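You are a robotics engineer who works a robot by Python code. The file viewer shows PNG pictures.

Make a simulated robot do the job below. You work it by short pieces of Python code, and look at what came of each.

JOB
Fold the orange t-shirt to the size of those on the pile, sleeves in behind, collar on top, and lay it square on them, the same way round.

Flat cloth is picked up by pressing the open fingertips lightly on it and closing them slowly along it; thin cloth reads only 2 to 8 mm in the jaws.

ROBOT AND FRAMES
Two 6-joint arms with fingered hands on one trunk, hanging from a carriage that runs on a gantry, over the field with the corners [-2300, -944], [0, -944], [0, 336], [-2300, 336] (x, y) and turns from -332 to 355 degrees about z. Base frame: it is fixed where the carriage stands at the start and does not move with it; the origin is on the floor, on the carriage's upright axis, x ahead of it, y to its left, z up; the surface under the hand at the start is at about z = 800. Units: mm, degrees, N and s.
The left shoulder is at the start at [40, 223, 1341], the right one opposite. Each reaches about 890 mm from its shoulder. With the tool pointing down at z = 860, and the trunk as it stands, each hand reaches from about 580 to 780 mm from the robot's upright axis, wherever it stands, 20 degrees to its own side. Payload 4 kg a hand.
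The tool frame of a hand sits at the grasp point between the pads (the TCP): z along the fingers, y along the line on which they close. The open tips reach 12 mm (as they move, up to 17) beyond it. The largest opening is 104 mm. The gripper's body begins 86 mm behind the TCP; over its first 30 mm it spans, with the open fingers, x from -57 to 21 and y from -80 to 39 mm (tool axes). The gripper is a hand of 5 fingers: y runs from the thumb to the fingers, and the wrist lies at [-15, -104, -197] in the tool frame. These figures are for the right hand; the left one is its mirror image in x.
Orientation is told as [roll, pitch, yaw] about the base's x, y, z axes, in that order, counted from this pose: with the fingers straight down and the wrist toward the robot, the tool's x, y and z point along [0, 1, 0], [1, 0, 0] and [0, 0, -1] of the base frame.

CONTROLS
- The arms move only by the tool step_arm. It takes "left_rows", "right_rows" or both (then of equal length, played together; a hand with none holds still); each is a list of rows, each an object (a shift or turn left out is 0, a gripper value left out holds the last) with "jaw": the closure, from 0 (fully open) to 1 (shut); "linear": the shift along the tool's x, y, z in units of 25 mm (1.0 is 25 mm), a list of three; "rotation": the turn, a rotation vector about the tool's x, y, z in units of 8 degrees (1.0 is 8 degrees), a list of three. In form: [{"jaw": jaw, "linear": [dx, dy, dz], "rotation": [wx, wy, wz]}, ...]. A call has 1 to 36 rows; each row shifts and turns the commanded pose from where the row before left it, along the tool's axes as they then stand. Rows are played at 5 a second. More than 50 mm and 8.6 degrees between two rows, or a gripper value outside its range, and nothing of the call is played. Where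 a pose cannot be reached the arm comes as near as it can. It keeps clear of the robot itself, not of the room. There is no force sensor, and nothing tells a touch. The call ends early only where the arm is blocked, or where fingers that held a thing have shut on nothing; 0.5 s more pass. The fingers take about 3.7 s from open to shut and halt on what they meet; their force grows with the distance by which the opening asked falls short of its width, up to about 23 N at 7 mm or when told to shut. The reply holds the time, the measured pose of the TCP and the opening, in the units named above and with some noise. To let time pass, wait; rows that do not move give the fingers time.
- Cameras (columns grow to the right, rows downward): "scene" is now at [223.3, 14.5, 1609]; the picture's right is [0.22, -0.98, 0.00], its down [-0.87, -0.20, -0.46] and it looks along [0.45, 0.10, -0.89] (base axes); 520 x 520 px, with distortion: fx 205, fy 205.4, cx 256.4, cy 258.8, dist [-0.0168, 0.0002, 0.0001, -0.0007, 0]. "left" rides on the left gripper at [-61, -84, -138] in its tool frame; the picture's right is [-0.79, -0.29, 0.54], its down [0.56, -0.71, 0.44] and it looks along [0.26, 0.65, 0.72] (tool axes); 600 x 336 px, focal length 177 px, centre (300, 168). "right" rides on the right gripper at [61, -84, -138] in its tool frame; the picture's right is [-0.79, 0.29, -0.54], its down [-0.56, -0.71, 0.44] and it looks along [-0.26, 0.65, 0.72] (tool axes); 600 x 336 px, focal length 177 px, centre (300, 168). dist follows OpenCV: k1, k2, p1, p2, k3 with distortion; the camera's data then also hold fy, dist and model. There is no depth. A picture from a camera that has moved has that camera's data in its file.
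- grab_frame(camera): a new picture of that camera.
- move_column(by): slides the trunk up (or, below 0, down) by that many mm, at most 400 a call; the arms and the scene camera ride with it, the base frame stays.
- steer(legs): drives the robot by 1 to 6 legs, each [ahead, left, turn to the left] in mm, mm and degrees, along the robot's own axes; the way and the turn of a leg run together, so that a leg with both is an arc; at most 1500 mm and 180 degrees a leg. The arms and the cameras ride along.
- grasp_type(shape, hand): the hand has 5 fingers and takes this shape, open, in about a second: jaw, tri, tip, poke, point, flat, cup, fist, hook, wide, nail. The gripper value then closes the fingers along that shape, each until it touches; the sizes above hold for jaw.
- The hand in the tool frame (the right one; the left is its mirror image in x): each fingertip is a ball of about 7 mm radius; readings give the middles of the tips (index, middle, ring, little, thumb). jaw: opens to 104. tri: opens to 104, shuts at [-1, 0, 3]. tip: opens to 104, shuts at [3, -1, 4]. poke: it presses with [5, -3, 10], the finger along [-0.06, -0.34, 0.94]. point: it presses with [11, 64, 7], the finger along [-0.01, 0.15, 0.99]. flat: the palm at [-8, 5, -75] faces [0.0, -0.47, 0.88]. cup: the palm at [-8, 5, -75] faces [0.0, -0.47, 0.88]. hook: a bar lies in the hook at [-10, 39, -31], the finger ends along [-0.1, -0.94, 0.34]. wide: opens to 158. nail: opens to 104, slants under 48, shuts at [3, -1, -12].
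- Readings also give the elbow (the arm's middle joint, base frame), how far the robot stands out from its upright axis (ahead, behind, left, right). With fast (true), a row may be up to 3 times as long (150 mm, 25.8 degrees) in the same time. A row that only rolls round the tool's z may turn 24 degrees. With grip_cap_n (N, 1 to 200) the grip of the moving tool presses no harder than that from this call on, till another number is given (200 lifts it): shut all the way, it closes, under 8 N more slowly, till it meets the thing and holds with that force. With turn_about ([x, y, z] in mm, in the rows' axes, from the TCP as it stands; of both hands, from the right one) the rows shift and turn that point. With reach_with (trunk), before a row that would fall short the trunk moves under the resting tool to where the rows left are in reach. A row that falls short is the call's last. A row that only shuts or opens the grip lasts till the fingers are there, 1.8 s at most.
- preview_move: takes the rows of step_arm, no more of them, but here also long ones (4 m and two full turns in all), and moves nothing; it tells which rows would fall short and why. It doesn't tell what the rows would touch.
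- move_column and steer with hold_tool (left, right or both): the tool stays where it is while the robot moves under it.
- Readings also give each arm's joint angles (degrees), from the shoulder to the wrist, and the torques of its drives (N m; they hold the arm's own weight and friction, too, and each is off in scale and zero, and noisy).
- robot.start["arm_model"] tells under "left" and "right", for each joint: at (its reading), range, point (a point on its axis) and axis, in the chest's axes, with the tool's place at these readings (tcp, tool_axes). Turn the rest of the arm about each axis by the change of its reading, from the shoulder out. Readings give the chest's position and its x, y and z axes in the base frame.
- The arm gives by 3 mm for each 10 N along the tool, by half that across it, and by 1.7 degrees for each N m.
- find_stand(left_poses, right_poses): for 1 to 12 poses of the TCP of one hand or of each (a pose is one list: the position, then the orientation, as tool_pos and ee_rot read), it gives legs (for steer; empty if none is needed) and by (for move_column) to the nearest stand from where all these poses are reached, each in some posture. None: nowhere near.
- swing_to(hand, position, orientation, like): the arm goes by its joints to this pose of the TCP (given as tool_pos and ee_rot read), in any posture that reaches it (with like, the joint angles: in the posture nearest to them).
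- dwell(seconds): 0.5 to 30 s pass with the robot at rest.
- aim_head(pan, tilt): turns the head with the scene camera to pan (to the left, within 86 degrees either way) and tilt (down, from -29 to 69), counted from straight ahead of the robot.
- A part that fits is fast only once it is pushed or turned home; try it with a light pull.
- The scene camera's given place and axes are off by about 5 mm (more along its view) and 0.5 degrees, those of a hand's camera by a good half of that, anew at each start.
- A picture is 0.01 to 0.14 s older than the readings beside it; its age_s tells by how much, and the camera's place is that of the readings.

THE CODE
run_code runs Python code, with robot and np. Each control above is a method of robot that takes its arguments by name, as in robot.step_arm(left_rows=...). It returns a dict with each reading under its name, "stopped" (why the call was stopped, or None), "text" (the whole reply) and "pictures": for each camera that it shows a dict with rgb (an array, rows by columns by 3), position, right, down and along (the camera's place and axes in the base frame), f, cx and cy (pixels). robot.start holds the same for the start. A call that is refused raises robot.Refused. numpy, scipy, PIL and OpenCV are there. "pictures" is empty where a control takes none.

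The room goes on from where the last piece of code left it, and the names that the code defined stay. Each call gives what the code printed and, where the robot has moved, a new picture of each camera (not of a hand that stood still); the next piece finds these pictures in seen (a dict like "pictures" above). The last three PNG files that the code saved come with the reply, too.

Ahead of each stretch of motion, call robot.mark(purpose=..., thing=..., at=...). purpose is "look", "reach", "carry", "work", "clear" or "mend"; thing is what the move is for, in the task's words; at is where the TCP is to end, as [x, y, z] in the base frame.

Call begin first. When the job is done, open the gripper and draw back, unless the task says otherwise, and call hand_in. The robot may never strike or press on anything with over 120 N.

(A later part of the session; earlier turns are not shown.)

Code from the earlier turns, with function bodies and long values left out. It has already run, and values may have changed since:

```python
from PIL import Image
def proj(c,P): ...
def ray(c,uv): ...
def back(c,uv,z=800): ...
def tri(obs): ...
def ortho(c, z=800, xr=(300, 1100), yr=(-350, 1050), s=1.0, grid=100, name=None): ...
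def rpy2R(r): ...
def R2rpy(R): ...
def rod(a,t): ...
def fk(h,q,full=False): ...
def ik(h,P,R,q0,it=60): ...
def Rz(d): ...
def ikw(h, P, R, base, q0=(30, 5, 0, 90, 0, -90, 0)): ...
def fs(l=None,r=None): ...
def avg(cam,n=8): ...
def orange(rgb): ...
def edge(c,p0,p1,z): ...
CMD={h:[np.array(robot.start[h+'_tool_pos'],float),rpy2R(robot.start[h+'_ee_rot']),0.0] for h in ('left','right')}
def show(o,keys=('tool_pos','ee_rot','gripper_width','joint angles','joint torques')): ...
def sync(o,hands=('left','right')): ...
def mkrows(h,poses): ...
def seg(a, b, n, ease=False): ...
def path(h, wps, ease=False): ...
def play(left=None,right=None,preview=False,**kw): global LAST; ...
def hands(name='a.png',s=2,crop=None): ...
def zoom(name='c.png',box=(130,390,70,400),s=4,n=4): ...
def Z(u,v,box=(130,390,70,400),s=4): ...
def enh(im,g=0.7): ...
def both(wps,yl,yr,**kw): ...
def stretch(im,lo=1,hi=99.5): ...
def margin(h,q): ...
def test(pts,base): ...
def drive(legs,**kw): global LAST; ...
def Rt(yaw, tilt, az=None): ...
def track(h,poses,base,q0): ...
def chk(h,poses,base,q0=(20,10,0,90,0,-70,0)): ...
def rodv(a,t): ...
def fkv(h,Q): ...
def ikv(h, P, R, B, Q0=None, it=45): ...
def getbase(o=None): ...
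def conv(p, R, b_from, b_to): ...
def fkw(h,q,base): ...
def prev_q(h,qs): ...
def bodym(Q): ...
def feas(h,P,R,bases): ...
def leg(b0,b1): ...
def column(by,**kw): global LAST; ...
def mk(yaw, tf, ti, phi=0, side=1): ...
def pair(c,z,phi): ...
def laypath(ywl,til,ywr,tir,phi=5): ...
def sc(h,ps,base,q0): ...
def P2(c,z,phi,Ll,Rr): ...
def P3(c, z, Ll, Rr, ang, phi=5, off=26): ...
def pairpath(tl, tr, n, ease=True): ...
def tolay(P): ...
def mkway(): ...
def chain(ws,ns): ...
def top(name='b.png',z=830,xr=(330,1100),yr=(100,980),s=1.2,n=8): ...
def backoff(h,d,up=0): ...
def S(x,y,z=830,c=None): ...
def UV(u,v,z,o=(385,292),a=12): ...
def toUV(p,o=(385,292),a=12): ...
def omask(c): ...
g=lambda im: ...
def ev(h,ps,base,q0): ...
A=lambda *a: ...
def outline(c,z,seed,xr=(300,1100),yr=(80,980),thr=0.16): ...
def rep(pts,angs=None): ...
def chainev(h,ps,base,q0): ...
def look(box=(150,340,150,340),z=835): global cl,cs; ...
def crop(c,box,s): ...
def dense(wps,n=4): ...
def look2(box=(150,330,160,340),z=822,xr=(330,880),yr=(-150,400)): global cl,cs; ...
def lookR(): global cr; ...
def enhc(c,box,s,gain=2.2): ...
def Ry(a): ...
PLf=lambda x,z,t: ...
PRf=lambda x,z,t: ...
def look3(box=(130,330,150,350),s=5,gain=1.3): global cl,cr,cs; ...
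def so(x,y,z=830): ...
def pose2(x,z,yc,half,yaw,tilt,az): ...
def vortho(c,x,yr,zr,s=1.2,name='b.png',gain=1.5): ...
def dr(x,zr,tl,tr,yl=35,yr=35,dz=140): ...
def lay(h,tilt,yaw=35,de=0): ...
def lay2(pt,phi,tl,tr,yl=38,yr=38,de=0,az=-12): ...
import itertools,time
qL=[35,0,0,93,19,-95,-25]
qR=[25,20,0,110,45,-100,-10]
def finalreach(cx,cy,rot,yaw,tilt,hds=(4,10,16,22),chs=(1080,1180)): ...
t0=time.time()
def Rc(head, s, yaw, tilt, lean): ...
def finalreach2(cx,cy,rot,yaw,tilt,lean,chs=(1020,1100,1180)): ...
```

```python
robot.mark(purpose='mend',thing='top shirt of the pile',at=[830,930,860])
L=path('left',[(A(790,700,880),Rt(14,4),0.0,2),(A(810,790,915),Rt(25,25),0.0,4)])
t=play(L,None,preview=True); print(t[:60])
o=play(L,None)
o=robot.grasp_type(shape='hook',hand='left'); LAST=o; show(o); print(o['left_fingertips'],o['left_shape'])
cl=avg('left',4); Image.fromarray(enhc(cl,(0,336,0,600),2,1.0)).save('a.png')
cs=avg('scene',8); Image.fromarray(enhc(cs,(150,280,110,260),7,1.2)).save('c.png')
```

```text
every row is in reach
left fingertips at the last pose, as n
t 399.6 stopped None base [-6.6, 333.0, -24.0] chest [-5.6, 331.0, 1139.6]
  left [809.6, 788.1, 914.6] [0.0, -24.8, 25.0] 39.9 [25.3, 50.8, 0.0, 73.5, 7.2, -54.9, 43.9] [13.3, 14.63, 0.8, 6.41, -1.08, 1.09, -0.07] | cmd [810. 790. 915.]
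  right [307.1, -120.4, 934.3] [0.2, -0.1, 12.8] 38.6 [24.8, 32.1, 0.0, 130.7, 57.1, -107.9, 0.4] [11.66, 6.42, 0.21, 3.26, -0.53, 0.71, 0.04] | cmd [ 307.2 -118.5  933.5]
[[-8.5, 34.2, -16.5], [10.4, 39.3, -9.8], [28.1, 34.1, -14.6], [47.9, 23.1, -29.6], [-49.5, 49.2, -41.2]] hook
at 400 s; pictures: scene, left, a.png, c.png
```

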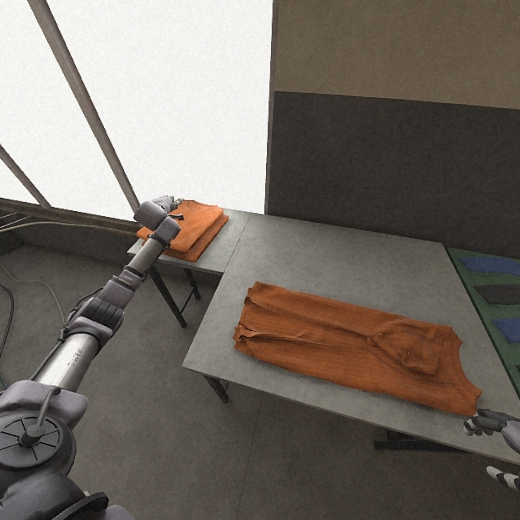

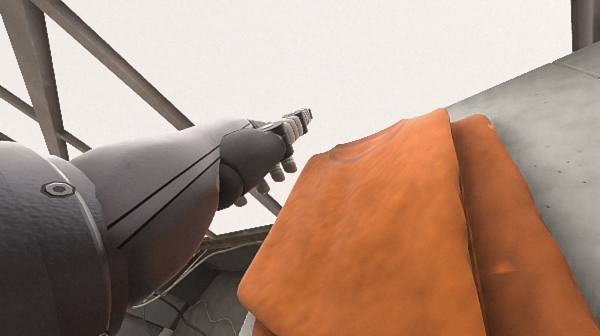

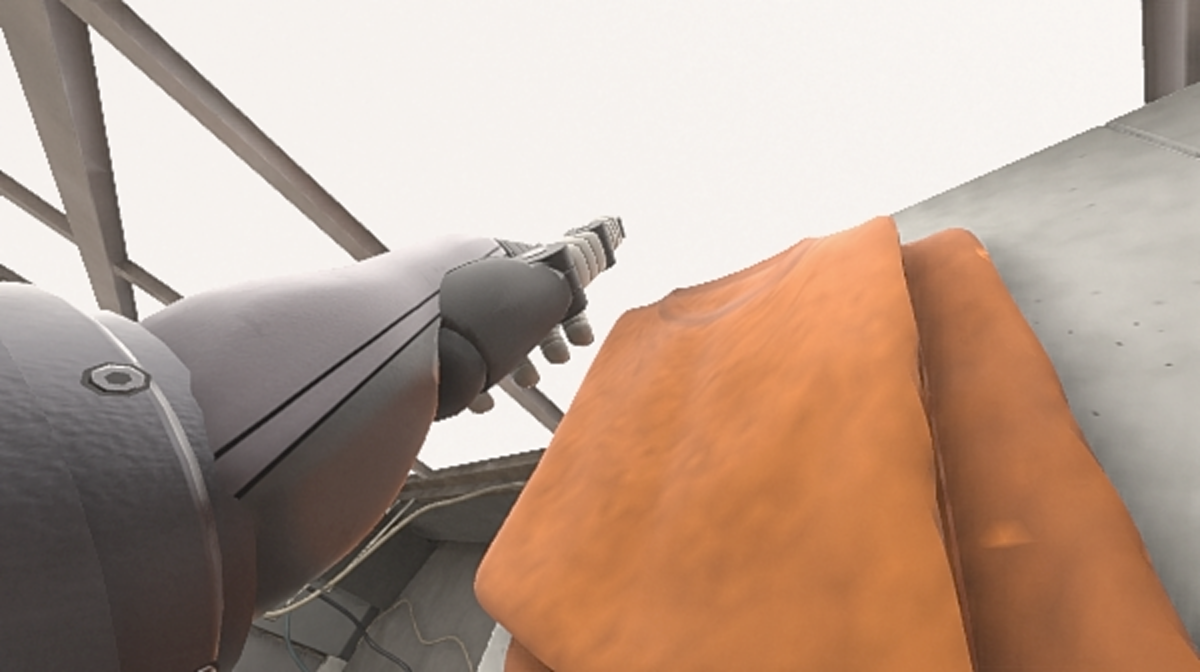

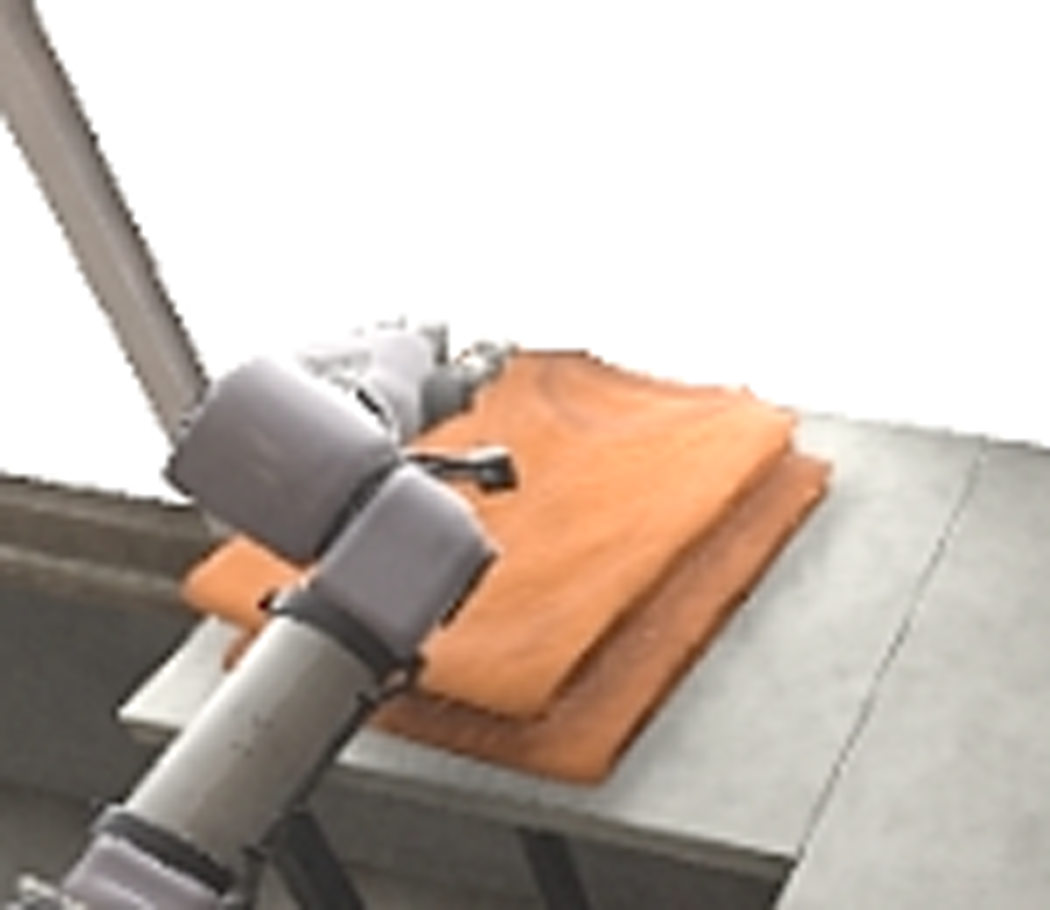

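```python
HK=np.array(o['left_fingertips'])
cl=avg('left',6)
Image.fromarray(ortho(cl,z=833,xr=(640,1100),yr=(580,1020),s=2,grid=50)).save('b.png')
def hookpose(tip,az,th,i=0):
    R=Rt(az,th); return np.array(tip,float)-R@HK[i],R
qL=LAST['left_joint angles']
for hd,ch in ((-30,1080),(-35,1080),(-35,1020),(-40,1020),(-35,970)):
    base=(-4,333,hd,ch)
    P=[hookpose((x,y,z),37,25) for x,y,z in ((850,975,865),(850,975,828),(830,978,828),(810,981,828),(840,910,816),(800,800,816))]
    m,Q,pts=ev('left',P,base,qL); print(base,m.round(0),pts[:,2].round(0)[[1,4,5]].tolist())
R=Rt(37,25); print((HK@R.T-(R@HK[0])).round(0), (R@(A(-61,-84,-138)-HK[0])).round(0))
```

```text
(-4, 333, -30, 1080) [ 24. -32.  33.  45.  48.  56.] [[446.0, 658.0, 1018.0], [359.0, 722.0, 920.0], [314.0, 759.0, 919.0]]
(-4, 333, -35, 1080) [ 34.  22.  39.  -2.  53. -51.] [[416.0, 689.0, 963.0], [355.0, 752.0, 966.0], [369.0, 764.0, 1055.0]]
(-4, 333, -35, 1020) [  39.   38.  -31.  -92.  -42. -107.] [[387.0, 732.0, 927.0], [367.0, 764.0, 985.0], [353.0, 759.0, 921.0]]
(-4, 333, -40, 1020) [ -21.  -18.  -91. -114. -144. -166.] [[399.0, 732.0, 973.0], [392.0, 733.0, 949.0], [397.0, 733.0, 964.0]]
(-4, 333, -35, 970) [  -1.   46.  -70.  -51.  -81. -131.] [[375.0, 760.0, 948.0], [374.0, 760.0, 949.0], [372.0, 761.0, 934.0]]
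[[  0.   0.   0.]
 [ -5.  20.  -4.]
 [-21.  30.  -2.]
 [-46.  36.   7.]
 [ 27. -31.  29.]] [ -95. -137.   60.]
at 400 s; pictures: b.png
```

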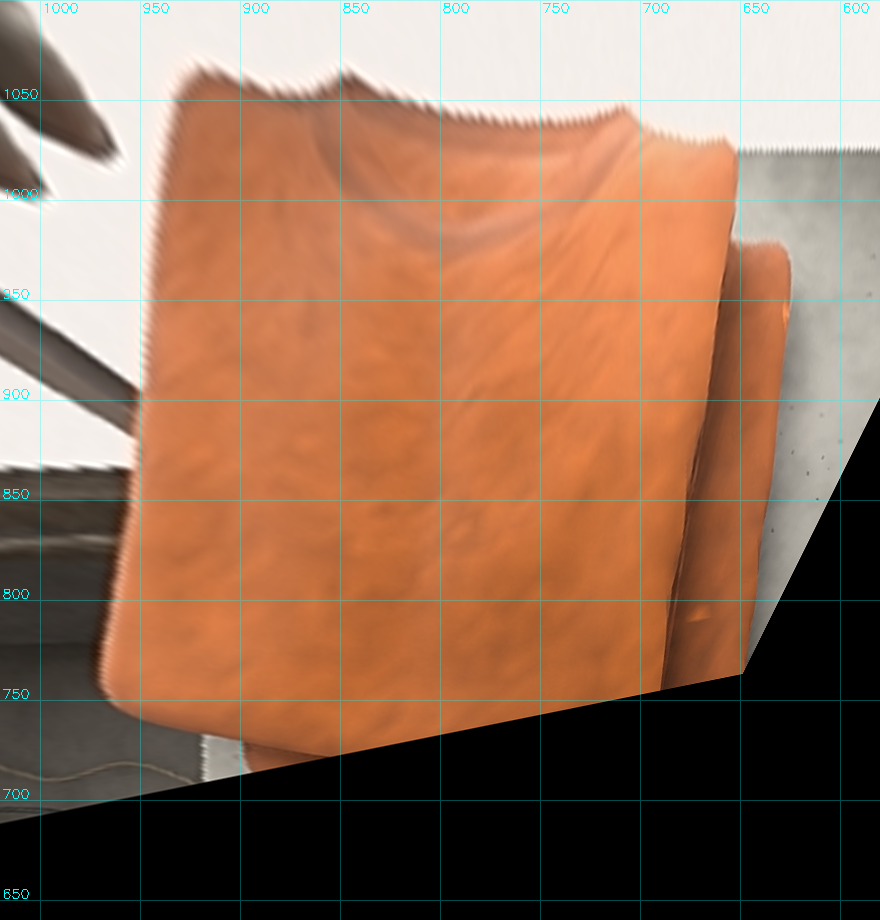

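```python
p1,R1=hookpose((850,976,868),37,25); p2,_=hookpose((850,976,827),37,25); print(p1,p2)
robot.mark(purpose='mend',thing='top shirt of the pile',at=[float(v) for v in p2])
b=getbase(); o=drive([leg(b,(-6,333,-32))]); show(o)
o=column(-65); show(o)
L=path('left',[(p1+A(0,-60,12),R1,0.0,7),(p1,R1,0.0,2),(p2,R1,0.0,3)])
t=play(L,None,preview=True); print(t[:600])
```

```text
[825.7 968.3 838.6] [825.7 968.3 797.6]
t 400.9 stopped None base [-6.4, 336.5, -32.2] chest [-6.3, 332.3, 1139.6]
  left [865.3, 670.2, 914.5] [0.0, -24.7, 16.9] 39.9 [25.3, 50.8, 0.0, 73.5, 7.2, -54.9, 43.9] [13.05, 15.52, 0.68, 6.01, -1.12, 1.13, -0.08] | cmd [865.3 670.2 914.5]
  right [239.7, -158.7, 934.4] [0.1, -0.1, 4.7] 38.6 [24.7, 32.1, 0.0, 130.7, 57.1, -107.9, 0.4] [11.99, 6.07, 0.14, 3.19, -0.55, 0.61, 0.03] | cmd [ 239.7 -158.7  934.4]
t 402.3 stopped None base [-6.3, 336.5, -32.2] chest [-6.1, 332.4, 1074.6]
  left [865.6, 670.3, 851.1] [0.0, -24.8, 16.9] 39.9 [25.3, 50.9, 0.0, 73.6, 7.3, -54.9, 43.9] [12.8, 14.62, 0.79, 6.08, -1.14, 1.18, -0.04] | cmd [865.6 670.3 851.1]
  right [239.9, -158.8, 869.9] [0.1, -0.2, 4.7] 38.6 [24.8, 32.1, 0.0, 130.7, 57.2, -107.9, 0.4] [11.3, 6.09, 0.29, 3.11, -0.65, 0.79, -0.01] | cmd [ 239.9 -158.8  869.9]
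left hand would fall short: row 12 (row 12: the arm is stretched; short by 11.0 mm and 0.0 degrees; the last pose is in reach with the trunk moved by -50.0 mm; with reach_with the robot looks for a place from which the rows are in reach)
left fingertips at the last pose, as now bent (base frame): [[850.0, 975.0, 824.0], [843.0, 994.0, 820.0], [826.0, 1004.0, 822.0], [802.0, 1010.0, 832.0], [878.0, 944.0, 853.0]]
at 402 s; pictures: scene, right, left
```

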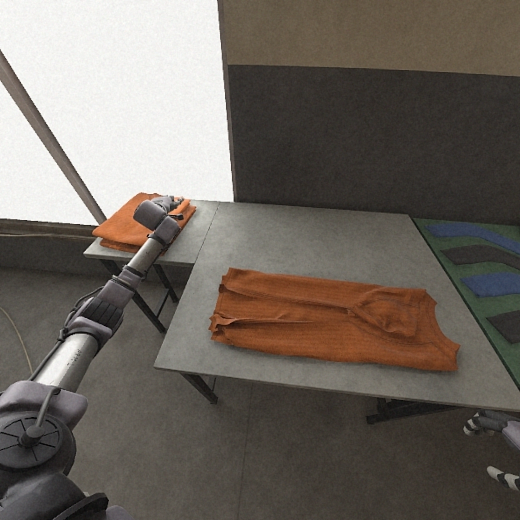

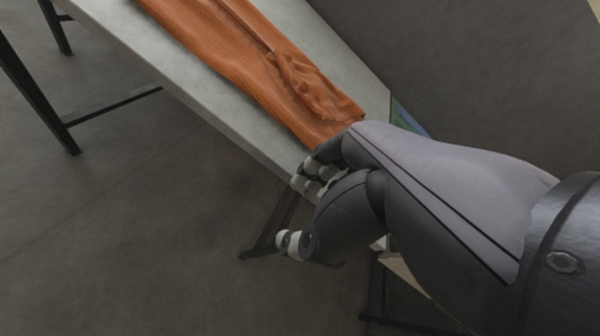

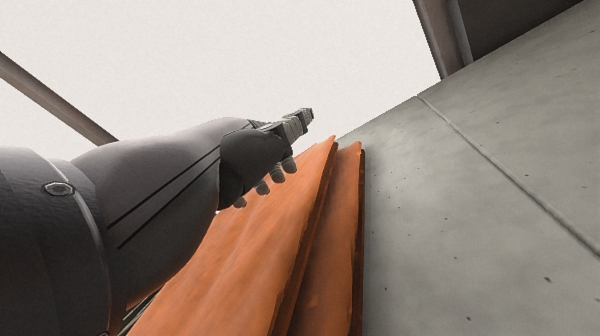

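```python
L=path('left',[(p1+A(0,-60,14),R1,0.0,7),(p1+A(0,0,2),R1,0.0,2)])
t=play(L,None,preview=True); print(t[:60])
if 'fall short' not in t:
    o=play(L,None); show(o)
    def tips(o,h='left'): return np.array(o[h+'_tool_pos'])+np.array(o[h+'_fingertips'])@rpy2R(o[h+'_ee_rot']).T
    print(tips(o).round(0))
    dz=826-tips(o)[0,2]; o=column(float(dz)); show(o); print(tips(o).round(0))
    cl=avg('left',4); Image.fromarray(enhc(cl,(0,336,0,600),2,1.0)).save('a.png')
```

```text
every row is in reach
left fingertips at the last pose, as n
t 404.6 stopped None base [-6.3, 336.5, -32.2] chest [-5.8, 332.3, 1074.6]
  left [825.8, 968.3, 839.1] [-0.3, -24.7, 37.1] 39.9 [36.9, 63.6, 0.0, 29.0, 15.9, -31.8, 34.7] [9.69, 17.63, 0.8, 6.04, -0.94, 1.06, -0.06] | cmd [825.7 968.3 840.6]
  right [240.4, -158.7, 869.4] [0.1, -0.2, 4.7] 38.6 [24.8, 31.9, 0.0, 130.7, 57.0, -108.0, 0.3] [11.95, 6.85, 0.12, 2.98, -0.46, 0.64, 0.06] | cmd [ 239.9 -158.8  869.9]
[[ 850.  976.  868.]
 [ 844.  994.  864.]
 [ 826. 1004.  866.]
 [ 802. 1010.  874.]
 [ 878.  945.  897.]]
t 405.8 stopped None base [-6.3, 336.5, -32.2] chest [-6.1, 332.6, 1033.0]
  left [826.4, 968.4, 797.7] [-0.1, -24.9, 37.1] 39.9 [38.0, 63.3, 0.0, 28.2, 15.0, -31.5, 34.4] [9.91, 17.48, 0.74, 5.81, -1.0, 1.28, -0.04] | cmd [826.4 968.4 797.7]
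  right [240.1, -158.4, 827.5] [0.2, -0.1, 4.7] 38.6 [24.8, 31.9, 0.0, 130.7, 57.0, -108.0, 0.3] [11.24, 6.15, 0.2, 3.07, -0.66, 0.77, -0.01] | cmd [ 240.1 -158.4  827.5]
[[ 851.  976.  826.]
 [ 844.  994.  822.]
 [ 826. 1004.  825.]
 [ 802. 1010.  833.]
 [ 878.  945.  855.]]
at 406 s; pictures: scene, right, left, a.png
```

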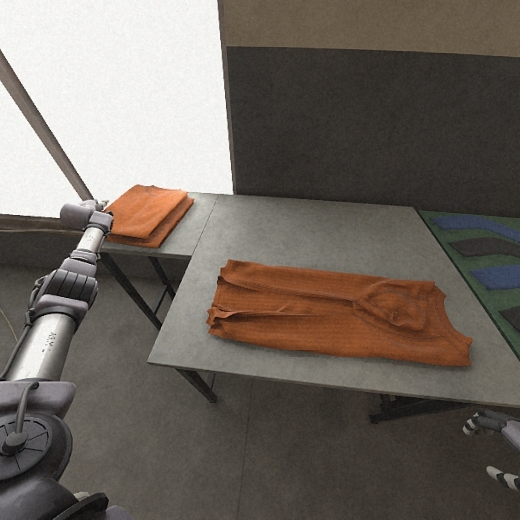

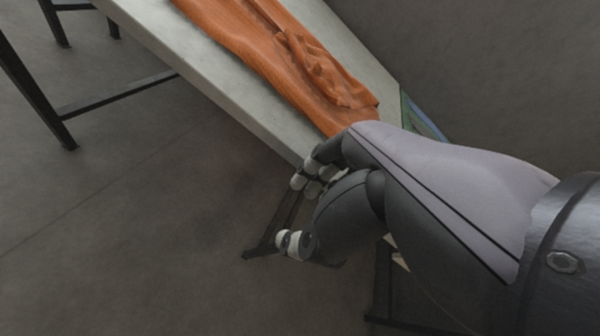

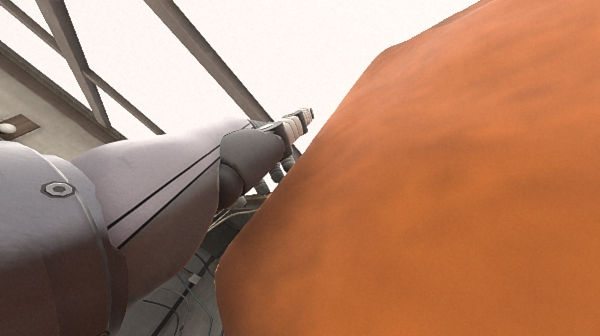

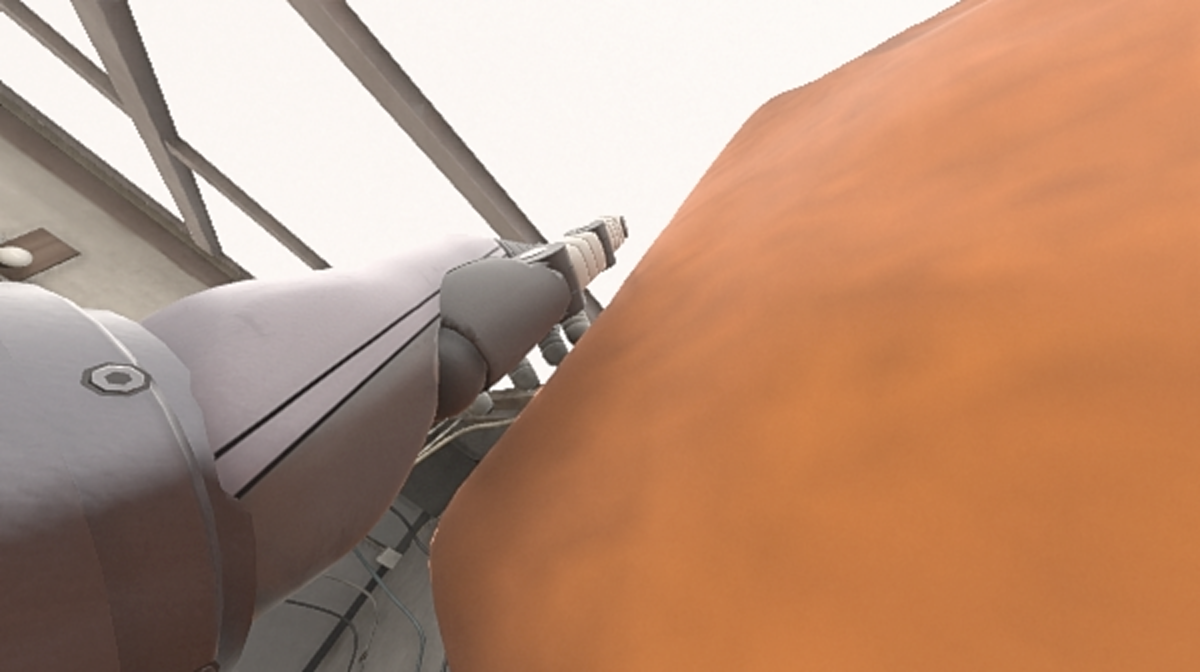

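```python
p=CMD['left'][0]+A(-20,-66,0)
robot.mark(purpose='mend',thing='top shirt of the pile',at=[float(v) for v in p])
L=path('left',[(p,None,0.0,8)])
t=play(L,None,preview=True); print(t[:200])
if 'fall short' not in t:
    o=play(L,None); show(o); print(tips(o).round(0), o['left_elbow'])
    cl=avg('left',4); Image.fromarray(enhc(cl,(0,336,0,600),2,1.0)).save('a.png')
    cs=avg('scene',8); ortho(cs,z=835,xr=(560,1120),yr=(520,1020),s=2,grid=50,name='c.png')
```

```text
every row is in reach
left fingertips at the last pose, as now bent (base frame): [[830.0, 909.0, 825.0], [824.0, 928.0, 821.0], [806.0, 938.0, 823.0], [782.0, 944.0, 833.0], [858.0, 878.0, 854.0]]
t 407.8 stopped None base [-6.4, 336.5, -32.2] chest [-6.3, 333.1, 1033.0]
  left [806.2, 902.9, 797.4] [-0.2, -24.9, 37.3] 39.9 [-10.8, 78.4, 0.0, 63.3, 20.5, -41.2, 80.3] [8.43, 21.53, 0.6, 1.36, -0.71, 0.94, -0.12] | cmd [806.4 902.4 797.7]
  right [239.5, -157.9, 827.2] [0.2, -0.1, 4.7] 38.6 [24.7, 32.1, 0.0, 130.7, 57.2, -107.8, 0.4] [11.62, 6.07, 0.17, 3.4, -0.65, 0.6, 0.02] | cmd [ 240.1 -158.4  827.5]
[[831. 909. 826.]
 [824. 929. 822.]
 [806. 939. 825.]
 [782. 944. 833.]
 [858. 880. 855.]] [339.0, 777.0, 959.0]
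at 408 s; pictures: scene, left, a.png, c.png
```

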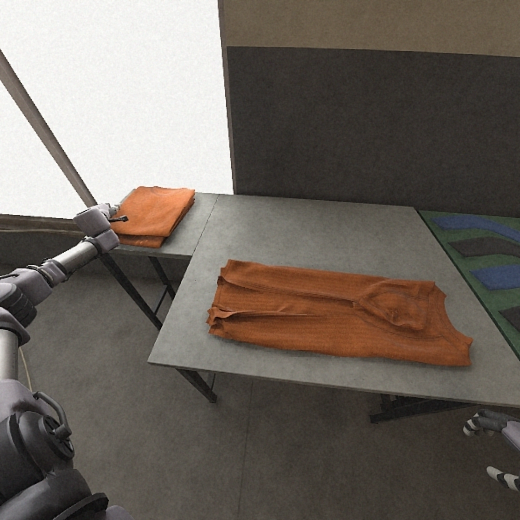

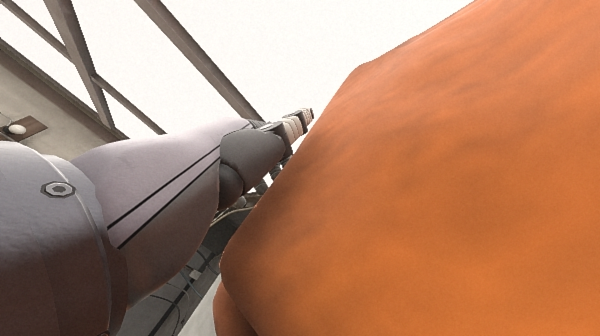

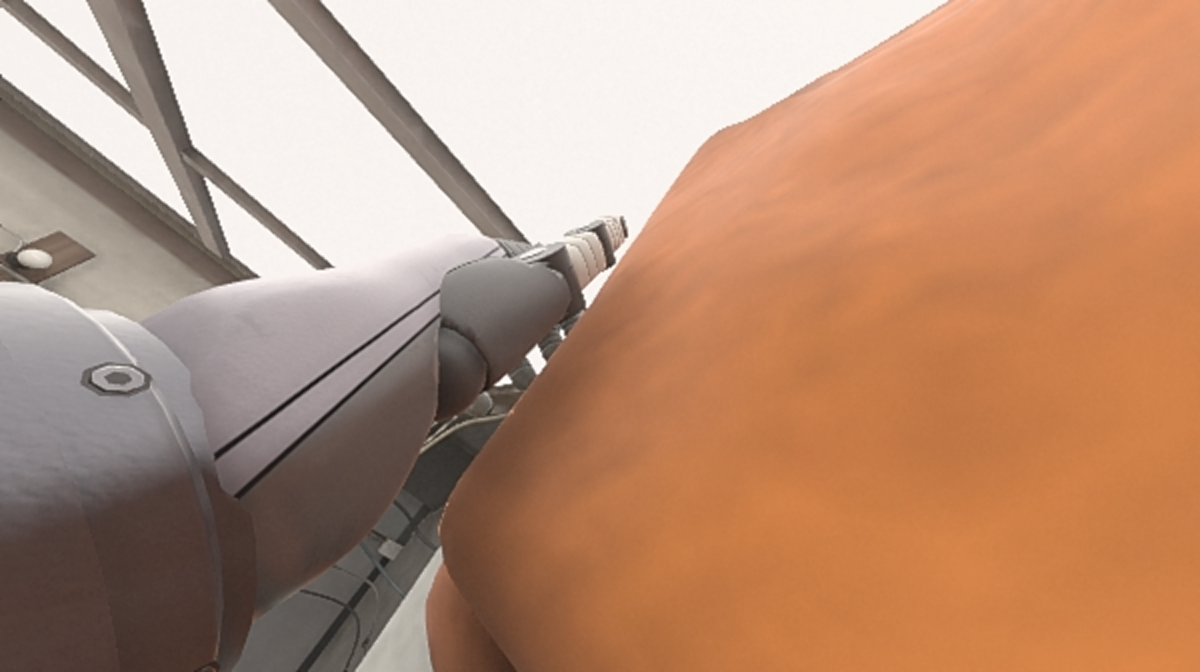

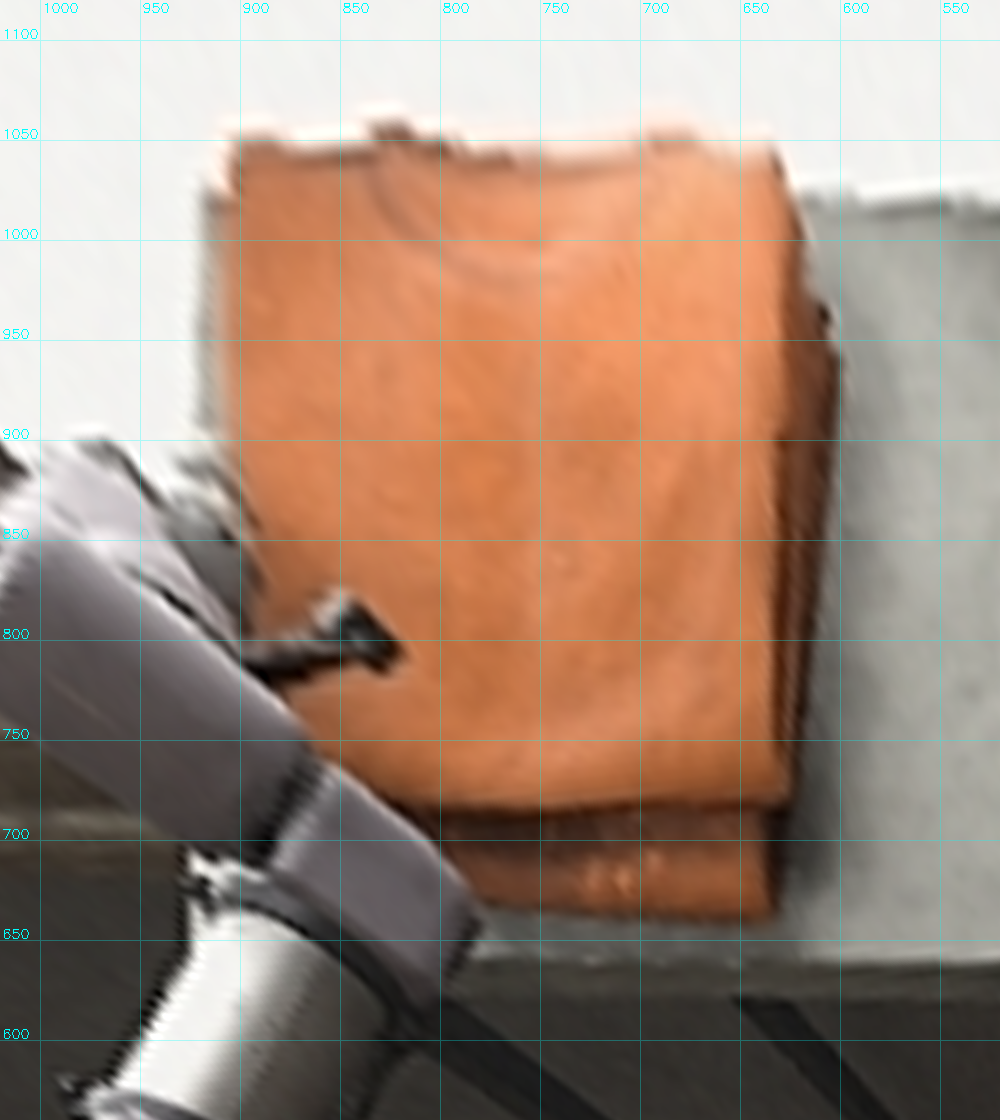

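```python
def hp(tip,az=35,th=25): return hookpose(tip,az,th)
W=[hp((845,924,824)),hp((886,924,817)),hp((884,912,816.5)),hp((855,815,816.5))]
robot.mark(purpose='carry',thing='pile',at=[float(v) for v in W[-1][0]])
L=path('left',[(W[0][0],W[0][1],0.0,2),(W[1][0],W[1][1],0.0,3),(W[2][0],W[2][1],0.0,2),(W[3][0],W[3][1],0.0,9)])
t=play(L,None,preview=True); print(t[:300])
if 'fall short' not in t:
    o=play(L,None); show(o); print(tips(o).round(0), o['left_elbow'])
    cl=avg('left',4); Image.fromarray(enhc(cl,(0,336,0,600),2,1.0)).save('a.png')
    cs=avg('scene',8); ortho(cs,z=835,xr=(560,1120),yr=(420,960),s=2,grid=50,name='c.png')
```

```text
every row is in reach
left fingertips at the last pose, as now bent (base frame): [[854.0, 813.0, 815.0], [848.0, 833.0, 810.0], [831.0, 844.0, 812.0], [808.0, 851.0, 822.0], [881.0, 782.0, 844.0]]
t 411.5 stopped None base [-6.4, 336.5, -32.2] chest [-6.2, 333.0, 1033.0]
  left [829.8, 808.4, 786.8] [0.1, -25.2, 35.0] 39.9 [11.8, 61.8, 0.0, 67.9, 5.7, -54.0, 66.0] [10.2, 17.16, 0.76, 4.43, -0.58, 0.99, -0.2] | cmd [830.4 808.2 787.1]
  right [239.5, -158.1, 827.2] [0.2, -0.1, 4.7] 38.6 [24.7, 32.1, 0.0, 130.7, 57.2, -107.8, 0.4] [11.51, 6.59, 0.17, 3.44, -0.52, 0.76, 0.05] | cmd [ 240.1 -158.4  827.5]
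[[854. 814. 815.]
 [848. 833. 812.]
 [831. 844. 814.]
 [807. 851. 823.]
 [879. 785. 845.]] [360.0, 724.0, 880.0]
at 412 s; pictures: scene, left, a.png, c.png
```

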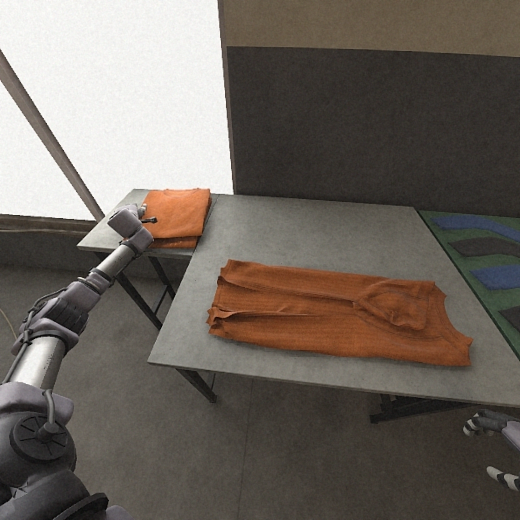

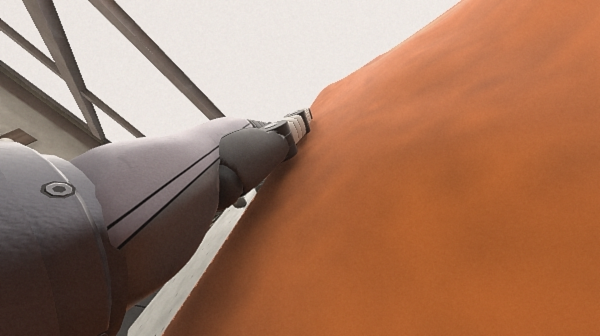

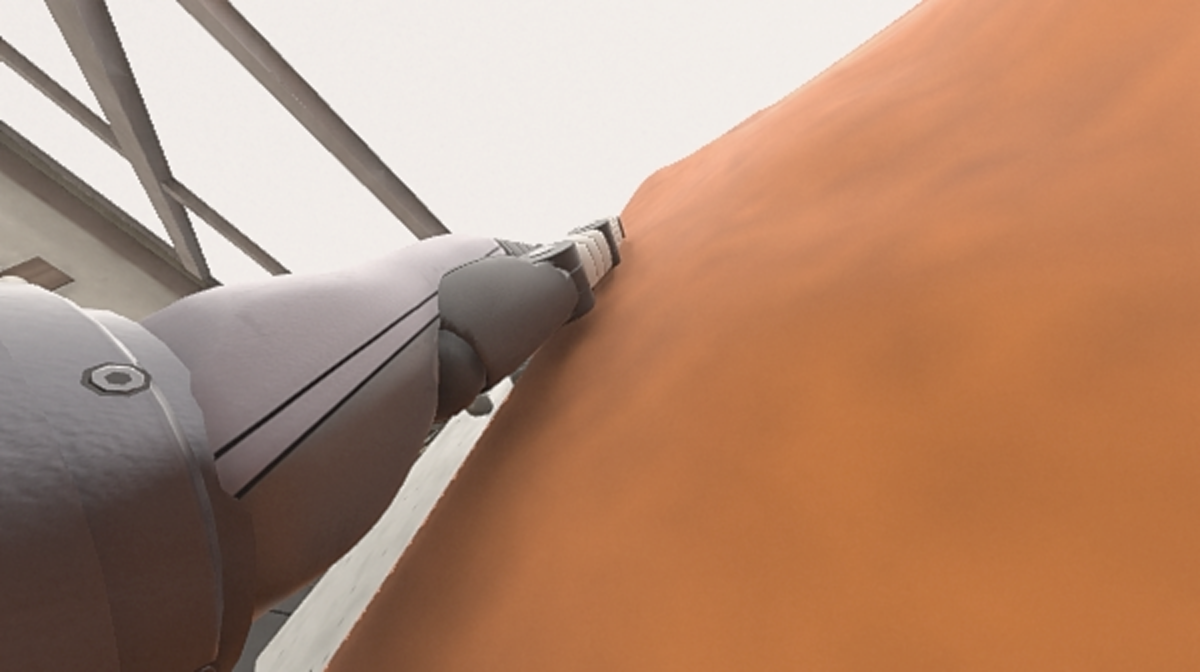

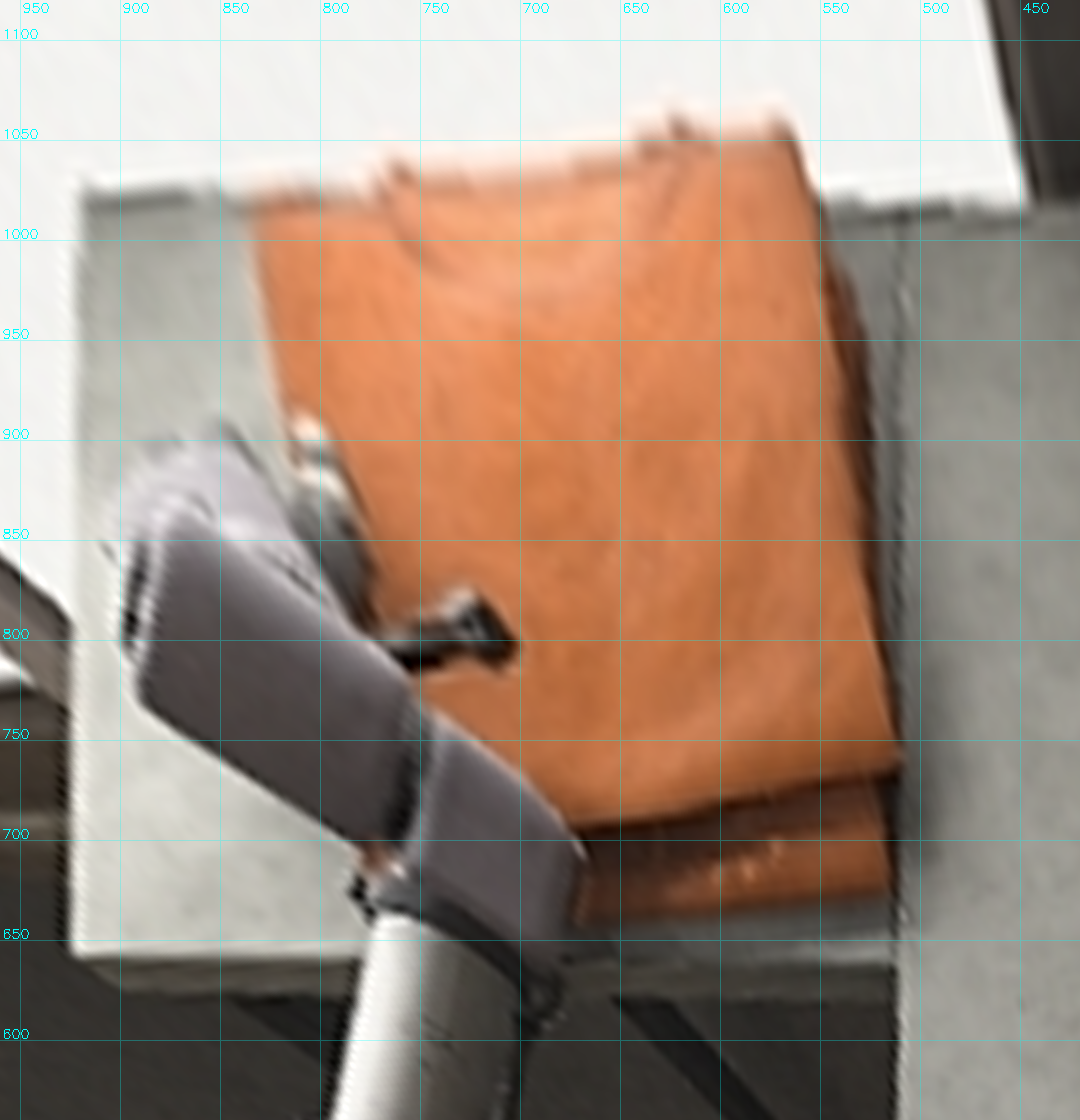

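```python
W=[hp((858,826,817),33),hp((942,840,817),28),hp((941,828,817),28),hp((888,735,817),28)]
robot.mark(purpose='carry',thing='pile',at=[float(v) for v in W[-1][0]])
L=path('left',[(W[0][0],W[0][1],0.0,1),(W[1][0],W[1][1],0.0,4),(W[2][0],W[2][1],0.0,2),(W[3][0],W[3][1],0.0,10)])
t=play(L,None,preview=True); print(t[:300])
if 'fall short' not in t:
    o=play(L,None); show(o); print(tips(o).round(0), o['left_elbow'])
    cl=avg('left',4); Image.fromarray(enhc(cl,(0,336,0,600),2,1.0)).save('a.png')
    cs=avg('scene',8); ortho(cs,z=835,xr=(560,1120),yr=(340,880),s=2,grid=50,name='c.png')
```

```text
left hand would fall short: row 5 (row 5: the arm is stretched; short by 13.0 mm and 1.0 degrees; another posture of the arm reaches the last pose; with reach_with the robot looks for a place from which the rows are in reach)
left fingertips at the last pose, as now bent (base frame): [[886.0, 733.0
at 412 s; pictures: scene
```

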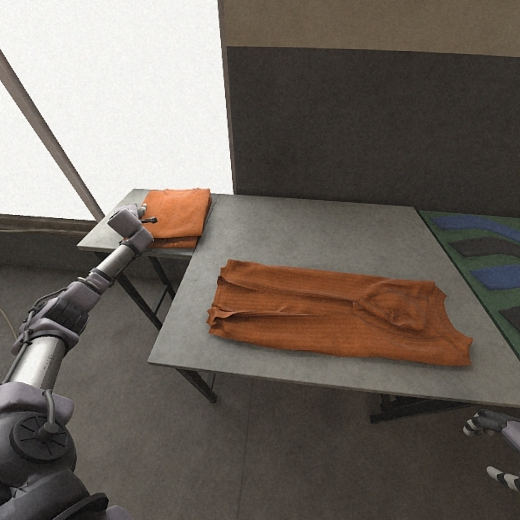

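```python
for xc in (934,928,922):
    W=[hp((858,826,817),33),hp((xc,834,817),28),hp((xc-1,825,817),28),hp((xc-52,732,817),28)]
    L=path('left',[(W[0][0],W[0][1],0.0,1),(W[1][0],W[1][1],0.0,4),(W[2][0],W[2][1],0.0,2),(W[3][0],W[3][1],0.0,10)])
    t=play(L,None,preview=True); print(xc,t[:100])
    if 'fall short' not in t:
        robot.mark(purpose='carry',thing='pile',at=[float(v) for v in W[-1][0]])
        o=play(L,None); show(o); print(tips(o).round(0), o['left_elbow'])
        cl=avg('left',4); Image.fromarray(enhc(cl,(0,336,0,600),2,1.0)).save('a.png')
        cs=avg('scene',8); ortho(cs,z=835,xr=(560,1120),yr=(340,880),s=2,grid=50,name='c.png'); break
```

```text
934 left hand would fall short: row 5 (row 5: the arm is stretched; short by 4.0 mm and 0.0 degrees; ano
928 every row is in reach
left fingertips at the last pose, as now bent (base frame): [[875.0, 731.0, 81
t 415.3 stopped None base [-6.4, 336.5, -32.2] chest [-6.0, 332.9, 1033.0]
  left [850.1, 728.9, 786.9] [-0.1, -24.9, 28.2] 39.9 [20.6, 53.3, 0.0, 70.3, 1.3, -56.1, 56.6] [11.5, 14.39, 0.67, 5.28, -0.58, 0.89, -0.24] | cmd [850.8 728.2 787.6]
  right [239.8, -158.2, 827.3] [0.2, -0.2, 4.7] 38.6 [24.7, 32.1, 0.0, 130.7, 57.2, -107.8, 0.4] [11.49, 6.68, 0.13, 3.38, -0.53, 0.77, 0.04] | cmd [ 240.1 -158.4  827.5]
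[[875. 732. 815.]
 [872. 751. 812.]
 [855. 764. 814.]
 [833. 774. 822.]
 [896. 697. 846.]] [378.0, 680.0, 851.0]
at 415 s; pictures: scene, left, a.png, c.png
```

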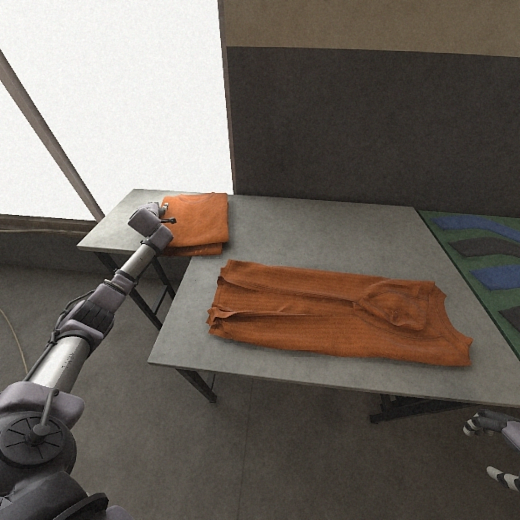

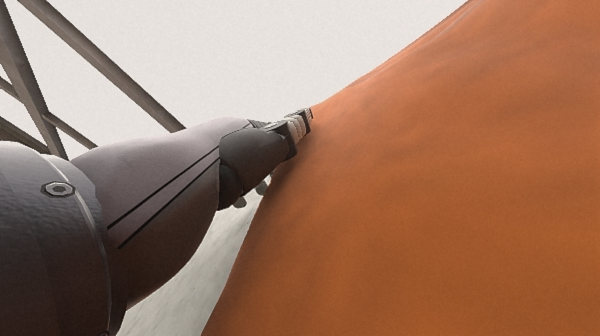

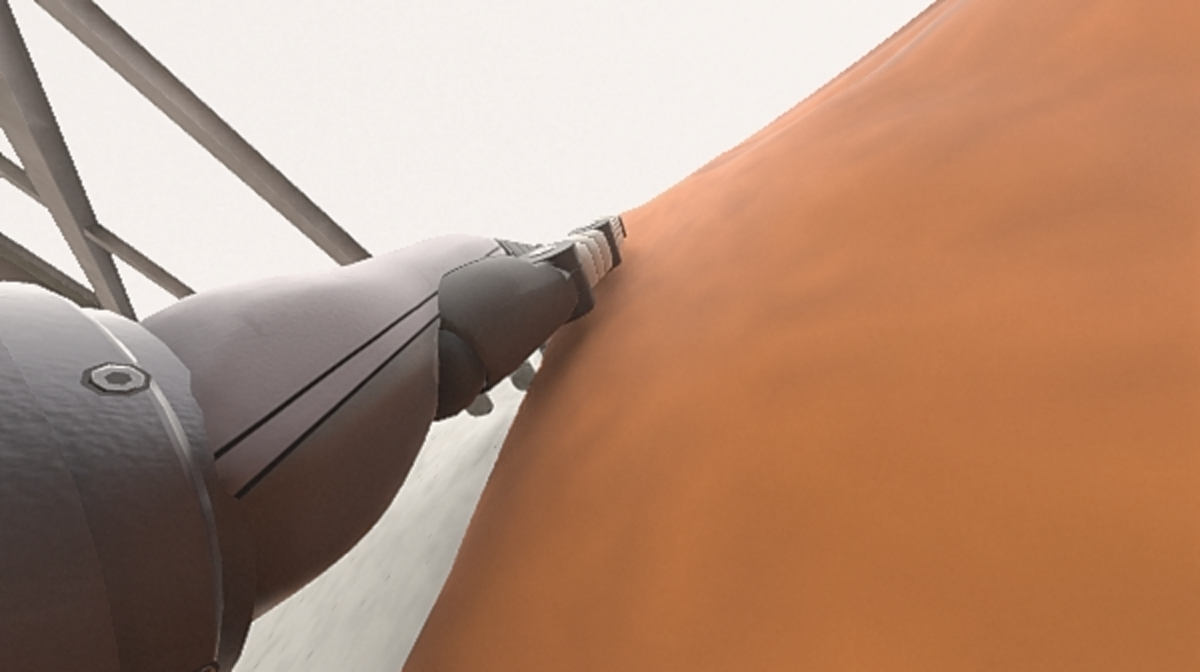

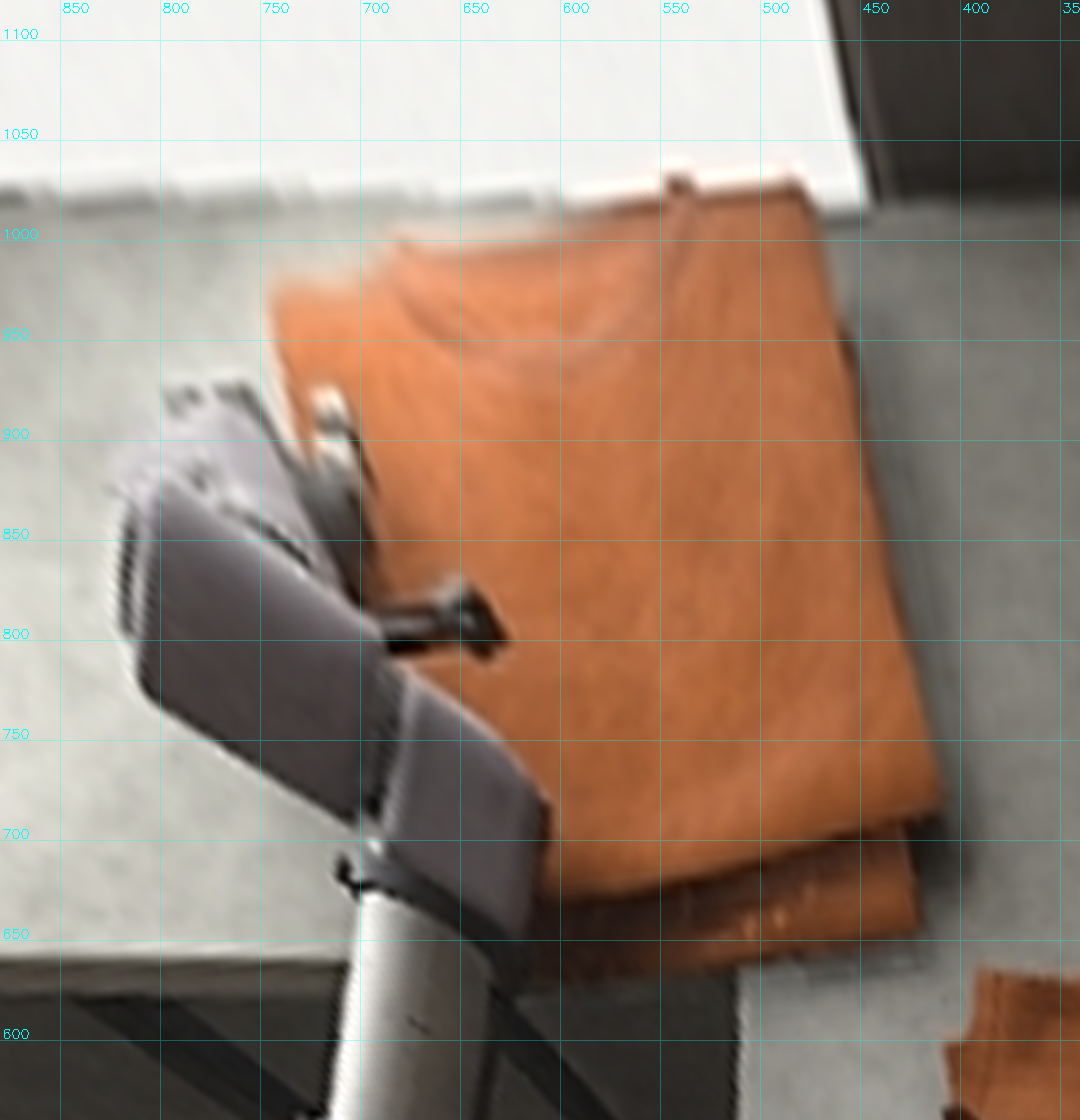

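```python
def hm(tip,az=10,th=25): return hookpose(tip,az,th,1)
pe,Re=hm((1040,580,826)); robot.mark(purpose='carry',thing='pile',at=[float(v) for v in pe])
W=[hp((880,744,826),28),hp((900,742,866),26),hm((972,700,868),20)]
L=path('left',[(W[0][0],W[0][1],0.0,1),(W[1][0],W[1][1],0.0,2),(W[2][0],W[2][1],0.0,3)])
t=play(L,None,preview=True); print(t[:200])
if 'fall short' not in t:
    o=play(L,None); print(o['left_elbow'])
    b=getbase(); o=drive([leg(b,(-6,332,-56))],hold_tool='left'); show(o); print(tips(o).round(0), o['left_elbow'])
    for z in (866,826):
        p,R_=hm((1040,580,z)); print(play(path('left',[(hm((1040,580,866))[0],R_,0.0,5),(p,R_,0.0,2)]),None,preview=True)[:250])
    cl=avg('left',4); Image.fromarray(ortho(cl,z=833,xr=(660,1120),yr=(380,840),s=2,grid=50)).save('b.png')
```

```text
every row is in reach
left fingertips at the last pose, as now bent (base frame): [[970.0, 678.0, 870.0], [970.0, 699.0, 865.0], [956.0, 714.0, 867.0], [936.0, 726.0, 877.0], [987.0, 642.0, 899.0]]
[469.0, 561.0, 927.0]
t 419.6 stopped None base [-6.2, 335.0, -45.3] chest [-5.8, 332.0, 1033.0]
  left [947.1, 675.4, 841.0] [0.1, -25.3, 19.4] 39.9 [21.1, 67.3, 0.0, 55.2, 17.6, -45.7, 48.9] [10.61, 19.49, 0.92, 4.15, -0.97, 0.89, -0.09] | cmd [947.1 675.4 841. ]
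  right [121.0, -202.3, 827.3] [0.2, -0.1, -8.5] 38.6 [24.7, 32.2, 0.0, 130.7, 57.2, -107.8, 0.4] [12.08, 6.13, 0.17, 3.29, -0.66, 0.59, 0.0] | cmd [ 121.  -202.3  827.3]
[[972. 674. 869.]
 [972. 694. 866.]
 [958. 710. 868.]
 [937. 722. 877.]
 [987. 637. 900.]] [460.0, 630.0, 920.0]
left hand would fall short: row 5 (row 5: the arm is stretched; short by 4.0 mm and 0.0 degrees; the last pose is in reach with the trunk moved by -50.0 mm; with reach_with the robot looks for a place from which the rows are in reach)
left fingertips
left hand would fall short: row 5, 6 (row 5: the arm is stretched; short by 4.0 mm and 0.0 degrees; the last pose is in reach with the trunk moved by -100.0 mm; with reach_with the robot looks for a place from which the rows are in reach)
left finger
at 420 s; pictures: scene, right, left, b.png
```

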